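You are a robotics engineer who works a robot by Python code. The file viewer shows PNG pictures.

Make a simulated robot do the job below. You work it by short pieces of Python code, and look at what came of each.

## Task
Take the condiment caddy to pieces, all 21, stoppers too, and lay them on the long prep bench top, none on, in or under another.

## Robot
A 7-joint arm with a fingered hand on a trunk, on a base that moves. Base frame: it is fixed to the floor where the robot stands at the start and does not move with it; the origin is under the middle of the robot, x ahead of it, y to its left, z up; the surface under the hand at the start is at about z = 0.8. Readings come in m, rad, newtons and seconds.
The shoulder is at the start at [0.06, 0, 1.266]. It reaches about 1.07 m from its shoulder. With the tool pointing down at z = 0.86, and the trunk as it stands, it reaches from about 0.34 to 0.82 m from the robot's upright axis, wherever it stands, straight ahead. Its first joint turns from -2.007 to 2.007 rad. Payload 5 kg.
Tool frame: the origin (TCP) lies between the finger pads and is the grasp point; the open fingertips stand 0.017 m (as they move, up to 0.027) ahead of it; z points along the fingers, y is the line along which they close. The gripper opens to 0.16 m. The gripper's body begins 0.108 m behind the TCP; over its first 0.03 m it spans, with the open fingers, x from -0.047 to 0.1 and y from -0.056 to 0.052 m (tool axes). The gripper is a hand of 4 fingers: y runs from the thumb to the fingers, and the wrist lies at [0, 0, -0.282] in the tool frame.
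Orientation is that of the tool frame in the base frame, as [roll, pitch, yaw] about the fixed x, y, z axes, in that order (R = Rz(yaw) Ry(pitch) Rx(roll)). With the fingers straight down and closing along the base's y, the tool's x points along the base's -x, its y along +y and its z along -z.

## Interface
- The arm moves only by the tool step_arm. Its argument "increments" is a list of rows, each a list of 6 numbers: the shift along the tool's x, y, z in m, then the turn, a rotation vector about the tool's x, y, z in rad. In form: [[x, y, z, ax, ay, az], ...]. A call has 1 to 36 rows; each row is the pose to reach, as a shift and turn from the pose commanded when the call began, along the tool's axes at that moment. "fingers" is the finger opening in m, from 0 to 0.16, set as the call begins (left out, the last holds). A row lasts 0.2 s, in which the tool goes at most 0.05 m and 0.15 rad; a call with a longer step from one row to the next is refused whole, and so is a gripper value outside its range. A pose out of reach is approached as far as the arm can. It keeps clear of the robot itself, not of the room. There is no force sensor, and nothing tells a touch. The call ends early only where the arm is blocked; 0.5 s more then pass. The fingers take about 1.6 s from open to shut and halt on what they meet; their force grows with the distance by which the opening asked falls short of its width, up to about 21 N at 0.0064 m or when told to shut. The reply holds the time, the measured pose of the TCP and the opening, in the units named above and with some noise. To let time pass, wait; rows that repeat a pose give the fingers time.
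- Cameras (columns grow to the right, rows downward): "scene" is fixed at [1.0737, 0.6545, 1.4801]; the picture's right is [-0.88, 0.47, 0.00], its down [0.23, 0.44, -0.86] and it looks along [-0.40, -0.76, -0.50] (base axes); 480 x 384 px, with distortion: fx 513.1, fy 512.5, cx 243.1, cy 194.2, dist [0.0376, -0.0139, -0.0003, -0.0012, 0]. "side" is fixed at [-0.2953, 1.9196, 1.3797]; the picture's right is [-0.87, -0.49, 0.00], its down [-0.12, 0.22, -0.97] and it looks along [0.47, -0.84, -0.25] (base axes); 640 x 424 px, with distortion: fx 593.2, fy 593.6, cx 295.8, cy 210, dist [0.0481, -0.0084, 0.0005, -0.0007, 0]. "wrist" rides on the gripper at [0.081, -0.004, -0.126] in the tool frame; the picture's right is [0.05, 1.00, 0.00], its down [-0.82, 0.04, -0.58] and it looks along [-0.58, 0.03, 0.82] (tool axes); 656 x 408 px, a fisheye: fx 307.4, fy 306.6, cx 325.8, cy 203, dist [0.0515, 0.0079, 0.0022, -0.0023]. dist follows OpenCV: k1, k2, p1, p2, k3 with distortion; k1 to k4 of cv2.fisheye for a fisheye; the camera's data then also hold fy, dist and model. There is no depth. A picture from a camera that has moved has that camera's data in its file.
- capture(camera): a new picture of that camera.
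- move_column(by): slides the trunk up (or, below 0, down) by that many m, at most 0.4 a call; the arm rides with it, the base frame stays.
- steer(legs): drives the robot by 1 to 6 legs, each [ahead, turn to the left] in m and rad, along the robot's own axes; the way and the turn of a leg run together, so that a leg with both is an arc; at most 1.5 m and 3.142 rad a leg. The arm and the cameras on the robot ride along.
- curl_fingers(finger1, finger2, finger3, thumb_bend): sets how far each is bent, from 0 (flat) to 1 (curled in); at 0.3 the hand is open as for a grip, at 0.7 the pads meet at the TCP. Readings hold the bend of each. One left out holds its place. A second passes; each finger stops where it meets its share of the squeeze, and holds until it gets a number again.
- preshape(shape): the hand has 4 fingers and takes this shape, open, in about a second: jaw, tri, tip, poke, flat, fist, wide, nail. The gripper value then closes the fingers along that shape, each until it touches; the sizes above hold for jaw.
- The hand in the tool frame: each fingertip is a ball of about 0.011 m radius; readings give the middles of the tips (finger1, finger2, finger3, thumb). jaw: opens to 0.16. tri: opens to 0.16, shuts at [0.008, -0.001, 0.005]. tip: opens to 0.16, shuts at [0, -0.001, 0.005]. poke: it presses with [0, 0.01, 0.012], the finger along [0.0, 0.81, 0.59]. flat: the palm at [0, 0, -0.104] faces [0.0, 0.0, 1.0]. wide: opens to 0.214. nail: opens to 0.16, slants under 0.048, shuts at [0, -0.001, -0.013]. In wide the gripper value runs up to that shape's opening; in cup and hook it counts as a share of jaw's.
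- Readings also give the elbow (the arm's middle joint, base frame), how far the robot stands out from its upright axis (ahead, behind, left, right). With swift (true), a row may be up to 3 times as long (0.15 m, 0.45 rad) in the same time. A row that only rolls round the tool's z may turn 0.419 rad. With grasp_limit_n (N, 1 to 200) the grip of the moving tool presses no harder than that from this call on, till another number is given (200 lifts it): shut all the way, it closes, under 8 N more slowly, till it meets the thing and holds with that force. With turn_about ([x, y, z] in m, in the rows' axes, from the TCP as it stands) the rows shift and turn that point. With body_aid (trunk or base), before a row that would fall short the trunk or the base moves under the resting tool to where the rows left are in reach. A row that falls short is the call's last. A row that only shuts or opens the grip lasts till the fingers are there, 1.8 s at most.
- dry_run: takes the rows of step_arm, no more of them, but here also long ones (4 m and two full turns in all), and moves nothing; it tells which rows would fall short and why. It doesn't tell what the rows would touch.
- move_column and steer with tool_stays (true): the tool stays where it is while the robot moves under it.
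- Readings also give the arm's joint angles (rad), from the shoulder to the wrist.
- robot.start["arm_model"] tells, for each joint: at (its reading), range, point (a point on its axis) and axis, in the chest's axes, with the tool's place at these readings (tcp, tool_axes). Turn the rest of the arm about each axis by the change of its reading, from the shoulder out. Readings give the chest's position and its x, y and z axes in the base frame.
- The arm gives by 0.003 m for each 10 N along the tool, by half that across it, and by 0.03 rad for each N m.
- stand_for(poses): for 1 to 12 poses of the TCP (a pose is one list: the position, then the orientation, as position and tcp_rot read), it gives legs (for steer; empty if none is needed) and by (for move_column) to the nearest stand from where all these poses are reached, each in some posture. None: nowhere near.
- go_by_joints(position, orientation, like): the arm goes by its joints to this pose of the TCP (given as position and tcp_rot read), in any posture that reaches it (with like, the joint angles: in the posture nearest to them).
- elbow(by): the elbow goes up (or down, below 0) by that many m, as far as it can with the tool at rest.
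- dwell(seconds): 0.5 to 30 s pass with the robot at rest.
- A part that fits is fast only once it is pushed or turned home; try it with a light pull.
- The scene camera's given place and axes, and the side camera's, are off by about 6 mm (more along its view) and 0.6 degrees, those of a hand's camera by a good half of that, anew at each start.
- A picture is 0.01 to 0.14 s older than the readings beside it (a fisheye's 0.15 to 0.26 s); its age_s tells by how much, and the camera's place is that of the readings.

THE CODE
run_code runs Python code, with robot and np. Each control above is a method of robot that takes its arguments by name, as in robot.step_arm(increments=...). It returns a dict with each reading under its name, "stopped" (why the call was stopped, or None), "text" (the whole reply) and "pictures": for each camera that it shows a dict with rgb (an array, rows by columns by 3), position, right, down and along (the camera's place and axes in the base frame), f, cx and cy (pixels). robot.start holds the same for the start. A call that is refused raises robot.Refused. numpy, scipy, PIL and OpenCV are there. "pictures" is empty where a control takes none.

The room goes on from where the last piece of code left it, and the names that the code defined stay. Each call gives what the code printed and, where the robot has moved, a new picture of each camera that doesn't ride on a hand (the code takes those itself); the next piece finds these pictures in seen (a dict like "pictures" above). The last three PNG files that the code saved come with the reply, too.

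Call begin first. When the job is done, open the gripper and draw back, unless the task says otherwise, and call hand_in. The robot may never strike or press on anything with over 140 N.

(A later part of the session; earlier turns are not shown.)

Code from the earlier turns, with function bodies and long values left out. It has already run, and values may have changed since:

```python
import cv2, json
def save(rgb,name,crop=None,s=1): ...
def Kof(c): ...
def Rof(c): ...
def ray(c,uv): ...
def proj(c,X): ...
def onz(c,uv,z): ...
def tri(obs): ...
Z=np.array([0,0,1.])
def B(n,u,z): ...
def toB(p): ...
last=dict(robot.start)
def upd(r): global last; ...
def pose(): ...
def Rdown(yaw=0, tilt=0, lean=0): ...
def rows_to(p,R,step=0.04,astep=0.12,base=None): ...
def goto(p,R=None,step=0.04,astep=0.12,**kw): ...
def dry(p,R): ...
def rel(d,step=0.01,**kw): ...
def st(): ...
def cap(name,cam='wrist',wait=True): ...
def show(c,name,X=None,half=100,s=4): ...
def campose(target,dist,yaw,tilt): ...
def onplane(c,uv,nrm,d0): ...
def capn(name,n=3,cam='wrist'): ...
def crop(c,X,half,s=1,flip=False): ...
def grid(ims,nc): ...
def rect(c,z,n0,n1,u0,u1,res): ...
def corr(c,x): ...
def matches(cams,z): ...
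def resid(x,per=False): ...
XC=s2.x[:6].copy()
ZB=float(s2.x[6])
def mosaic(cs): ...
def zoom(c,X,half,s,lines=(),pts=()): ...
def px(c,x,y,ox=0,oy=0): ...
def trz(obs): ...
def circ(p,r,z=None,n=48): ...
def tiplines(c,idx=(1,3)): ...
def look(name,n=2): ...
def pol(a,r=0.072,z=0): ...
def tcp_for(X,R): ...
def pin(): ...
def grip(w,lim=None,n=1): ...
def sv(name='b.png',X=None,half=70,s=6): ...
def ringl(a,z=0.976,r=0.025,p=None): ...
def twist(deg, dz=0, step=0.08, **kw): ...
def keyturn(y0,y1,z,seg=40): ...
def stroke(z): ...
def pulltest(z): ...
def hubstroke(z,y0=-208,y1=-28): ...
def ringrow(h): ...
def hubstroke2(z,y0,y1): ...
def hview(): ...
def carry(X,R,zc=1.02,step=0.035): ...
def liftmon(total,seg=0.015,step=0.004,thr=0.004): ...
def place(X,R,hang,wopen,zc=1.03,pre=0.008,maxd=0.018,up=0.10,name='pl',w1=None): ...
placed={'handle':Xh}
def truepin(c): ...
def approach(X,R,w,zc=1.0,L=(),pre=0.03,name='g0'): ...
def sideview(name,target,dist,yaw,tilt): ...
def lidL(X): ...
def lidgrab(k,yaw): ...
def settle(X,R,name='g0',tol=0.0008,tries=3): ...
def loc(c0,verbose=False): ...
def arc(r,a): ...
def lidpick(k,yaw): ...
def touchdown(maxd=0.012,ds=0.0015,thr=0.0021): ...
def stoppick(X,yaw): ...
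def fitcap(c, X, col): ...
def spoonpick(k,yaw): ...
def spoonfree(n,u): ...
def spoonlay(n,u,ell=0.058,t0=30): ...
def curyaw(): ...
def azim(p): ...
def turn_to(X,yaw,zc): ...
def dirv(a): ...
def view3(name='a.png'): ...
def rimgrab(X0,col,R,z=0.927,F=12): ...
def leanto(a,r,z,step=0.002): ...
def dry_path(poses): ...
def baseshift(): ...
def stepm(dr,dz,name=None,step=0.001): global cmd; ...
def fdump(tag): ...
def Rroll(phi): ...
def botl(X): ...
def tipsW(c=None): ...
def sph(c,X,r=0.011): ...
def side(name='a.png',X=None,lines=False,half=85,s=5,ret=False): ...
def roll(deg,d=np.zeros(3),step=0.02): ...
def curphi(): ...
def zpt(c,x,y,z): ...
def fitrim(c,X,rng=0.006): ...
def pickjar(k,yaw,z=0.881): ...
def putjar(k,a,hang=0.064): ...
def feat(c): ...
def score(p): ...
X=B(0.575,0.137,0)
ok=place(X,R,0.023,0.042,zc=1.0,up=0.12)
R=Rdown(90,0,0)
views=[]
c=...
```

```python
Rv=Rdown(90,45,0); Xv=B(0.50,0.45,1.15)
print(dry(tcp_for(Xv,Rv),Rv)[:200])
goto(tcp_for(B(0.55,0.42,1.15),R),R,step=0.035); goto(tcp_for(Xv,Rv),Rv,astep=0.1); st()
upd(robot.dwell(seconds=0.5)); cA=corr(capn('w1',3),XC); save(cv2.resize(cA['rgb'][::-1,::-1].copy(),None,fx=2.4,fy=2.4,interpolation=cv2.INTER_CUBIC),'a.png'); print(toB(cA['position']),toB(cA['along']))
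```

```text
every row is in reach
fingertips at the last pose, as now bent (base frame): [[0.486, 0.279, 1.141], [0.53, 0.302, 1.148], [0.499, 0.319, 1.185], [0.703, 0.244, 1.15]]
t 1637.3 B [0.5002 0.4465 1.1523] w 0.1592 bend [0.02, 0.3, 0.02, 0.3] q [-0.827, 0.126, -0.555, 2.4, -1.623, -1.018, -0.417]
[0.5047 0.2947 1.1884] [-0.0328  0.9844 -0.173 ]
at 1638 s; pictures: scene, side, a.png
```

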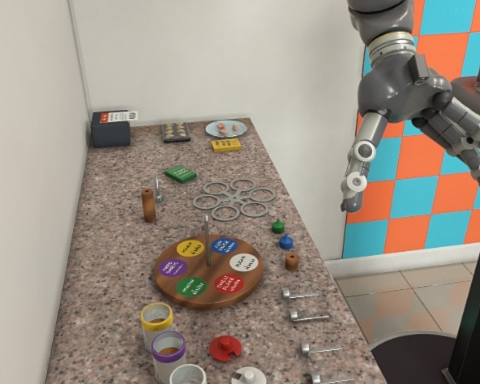

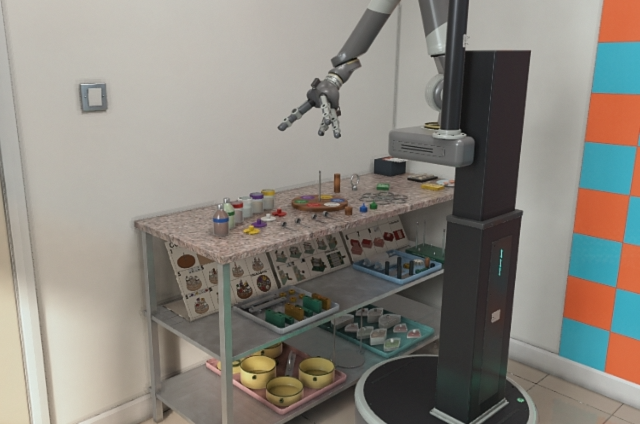

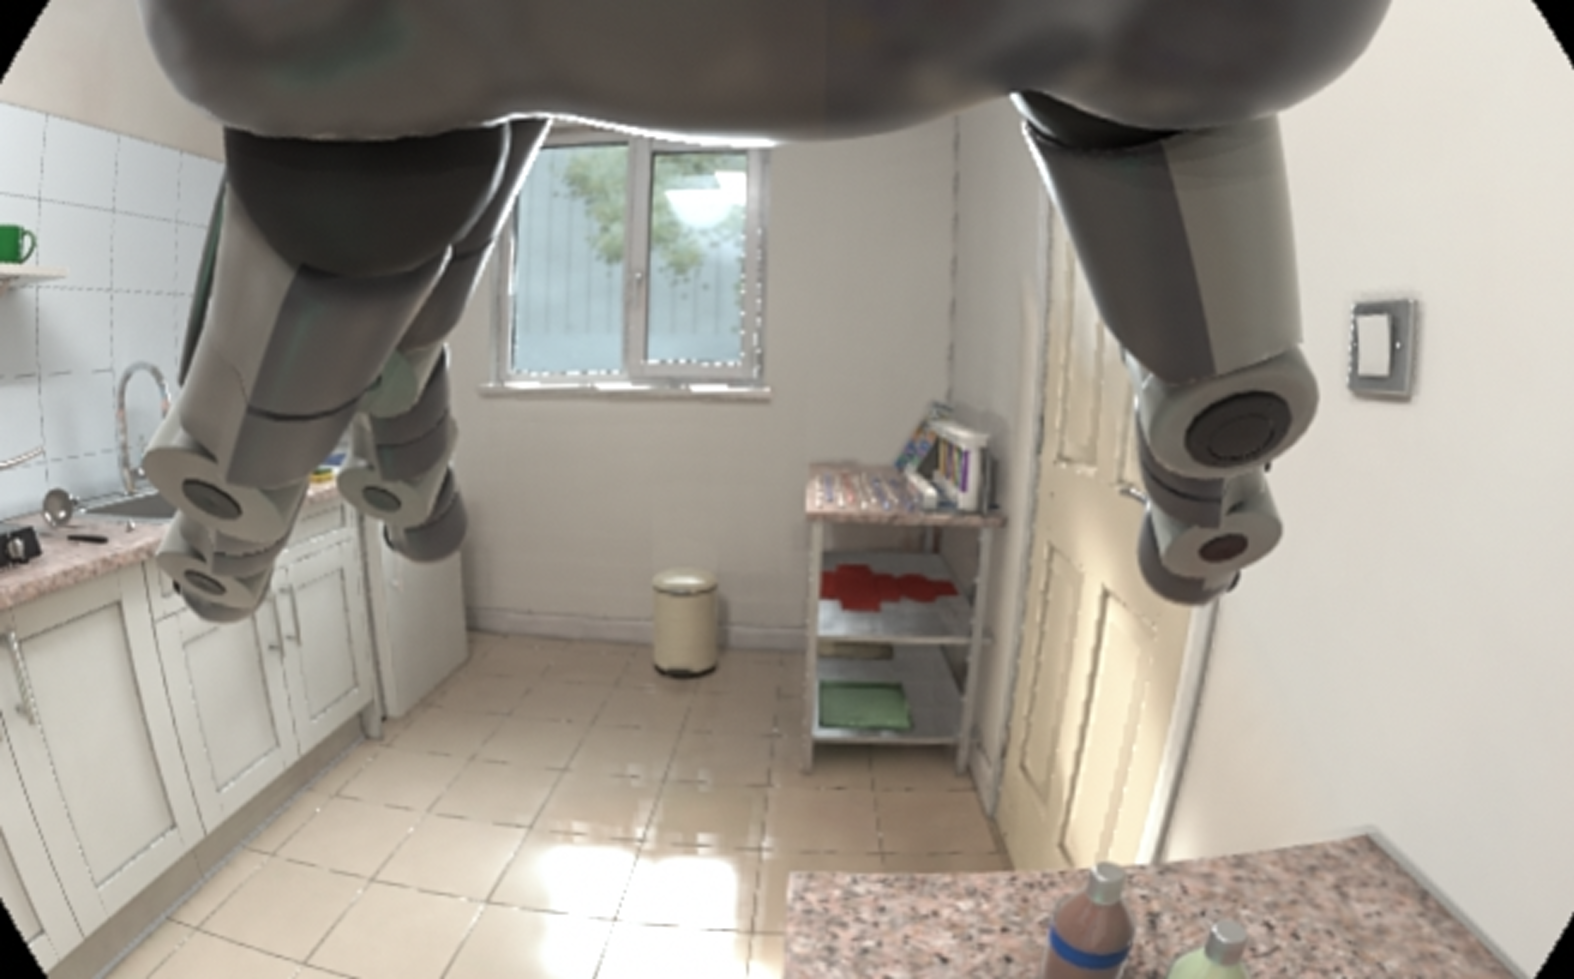

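```python
def upx(x,y): return np.array([655-((x+0.5)/2.4-0.5),407-((y+0.5)/2.4-0.5)])
for nm,(x,y),z in (('leg FL',(808,771),0),('leg BL',(961,772),0),('top near front',(806,514),0.80),('top near back',(1003,516),0.80),('top far front',(811,464),0.80),('wall foot',(740,652),0),('this bench corner',(789,872),ZB),('this bench back corner',(1372,830),ZB)):
    print(nm,toB(onz(cA,upx(x,y),z)[0]))
im=cA['rgb'][::-1,::-1]; save(cv2.resize(im[150:335,310:440].copy(),None,fx=6,fy=6,interpolation=cv2.INTER_CUBIC),'a.png')
```

```text
leg FL [0.5152 2.2263 0.    ]
leg BL [0.9777 2.2355 0.    ]
top near front [0.4836 2.1579 0.8   ]
top near back [1.0146 2.2149 0.8   ]
top far front [0.486 3.104 0.8  ]
wall foot [0.2184 3.1356 0.    ]
this bench corner [0.496  0.7681 0.8013]
this bench back corner [1.0375 0.7758 0.8013]
at 1638 s; pictures: a.png
```

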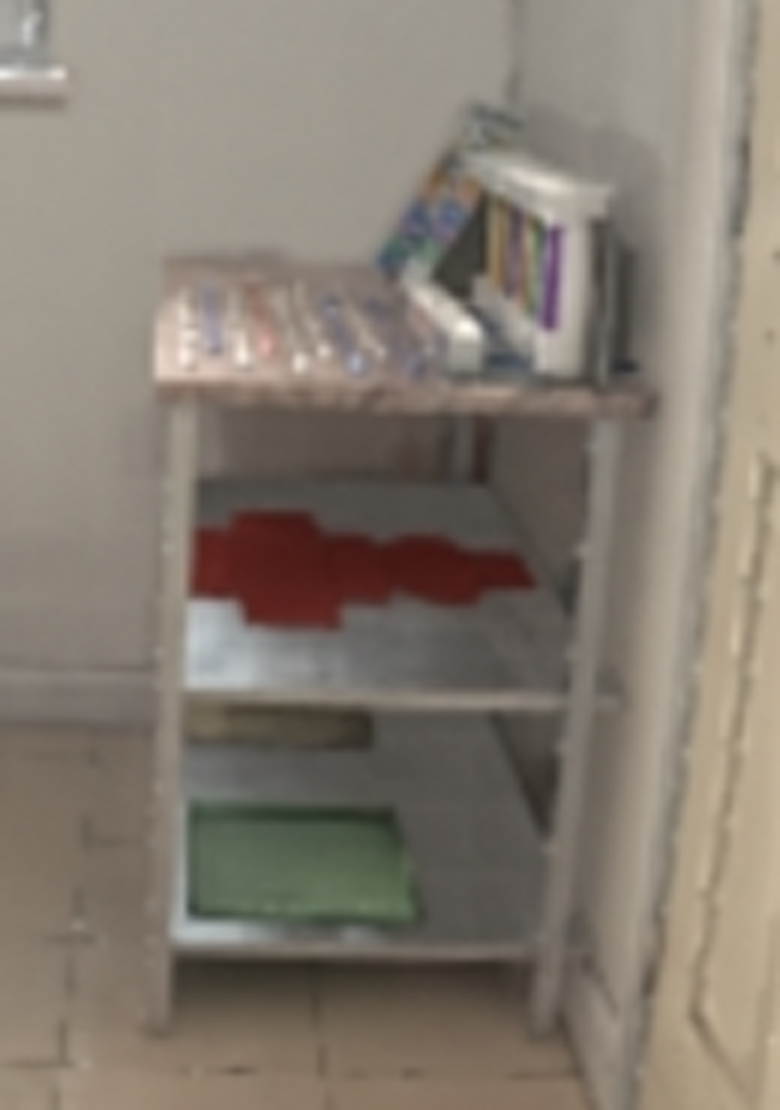

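```python
R=Rdown(90,0,0); goto(tcp_for(B(0.52,0.40,1.15),R),R,astep=0.1); upd(robot.preshape(shape='jaw')); grip(0.16,200,2); upd(robot.dwell(seconds=3)); st()
s0=robot.start['pictures']; s_=capn('scene',3,'scene'); d_=capn('side',3,'side')
f=lambda im,s:cv2.resize(np.ascontiguousarray(im),None,fx=s,fy=s,interpolation=cv2.INTER_CUBIC)
save(np.hstack([f(s0['scene']['rgb'][90:384,40:380],2.6),f(s_['rgb'][90:384,40:380],2.6)]),'a.png')
save(np.vstack([f(s0['side']['rgb'][140:270,120:470],4.2),f(d_['rgb'][140:270,120:470],4.2)]),'b.png')
```

```text
t 1644.4 B [0.5208 0.4002 1.1557] w 0.1595 bend [0.3, 0.3, 0.3, 0.26] q [-1.098, 0.161, -0.511, 2.075, -2.747, -1.089, 0.819]
at 1644 s; pictures: scene, side, a.png, b.png
```

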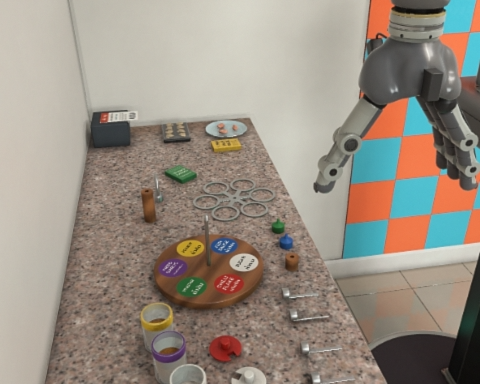

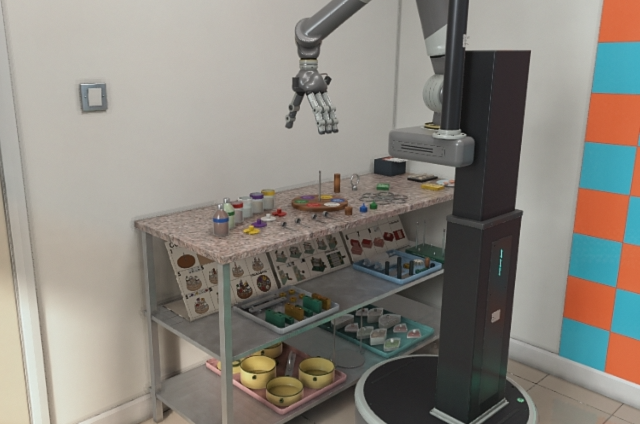

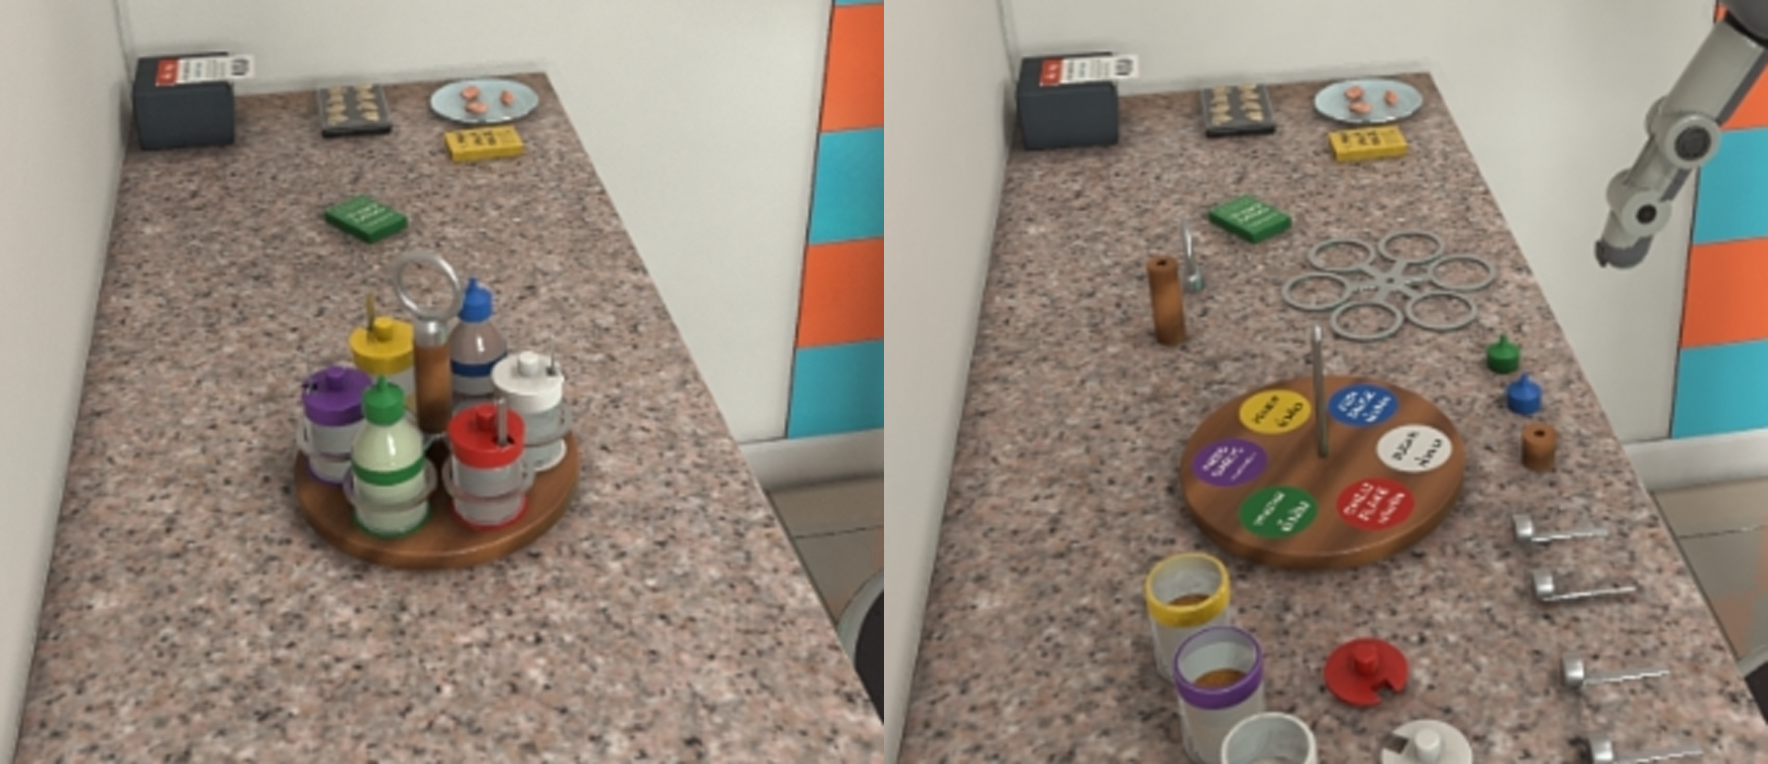

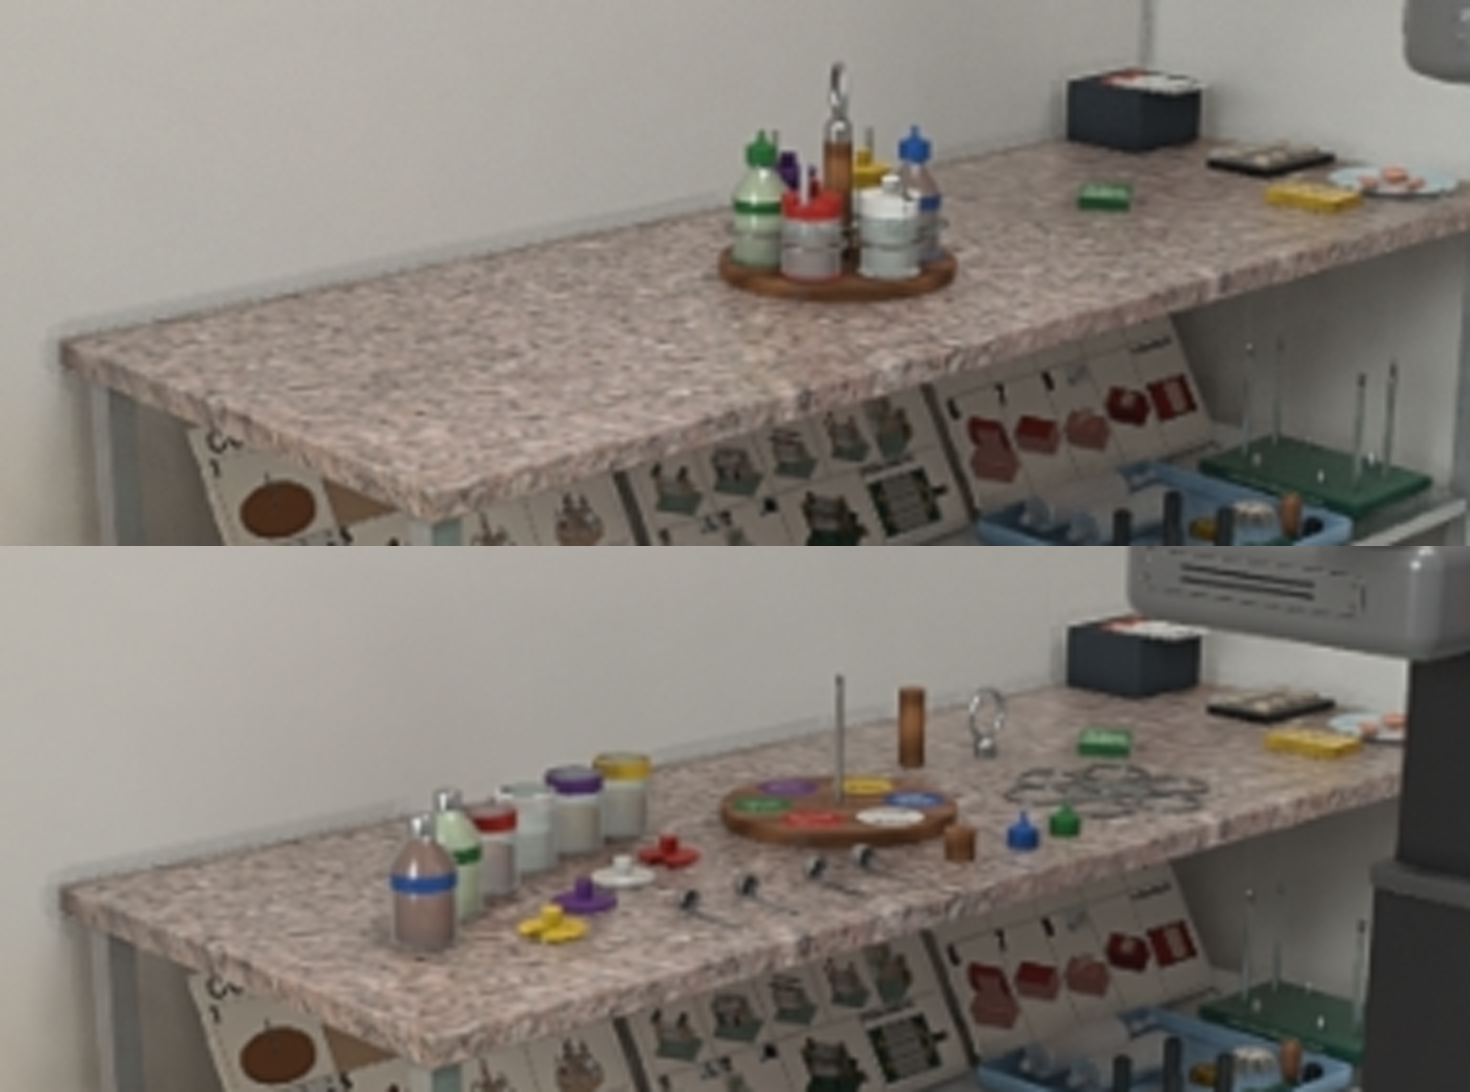

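Request:
hand_in()

```text
Handed in.
```

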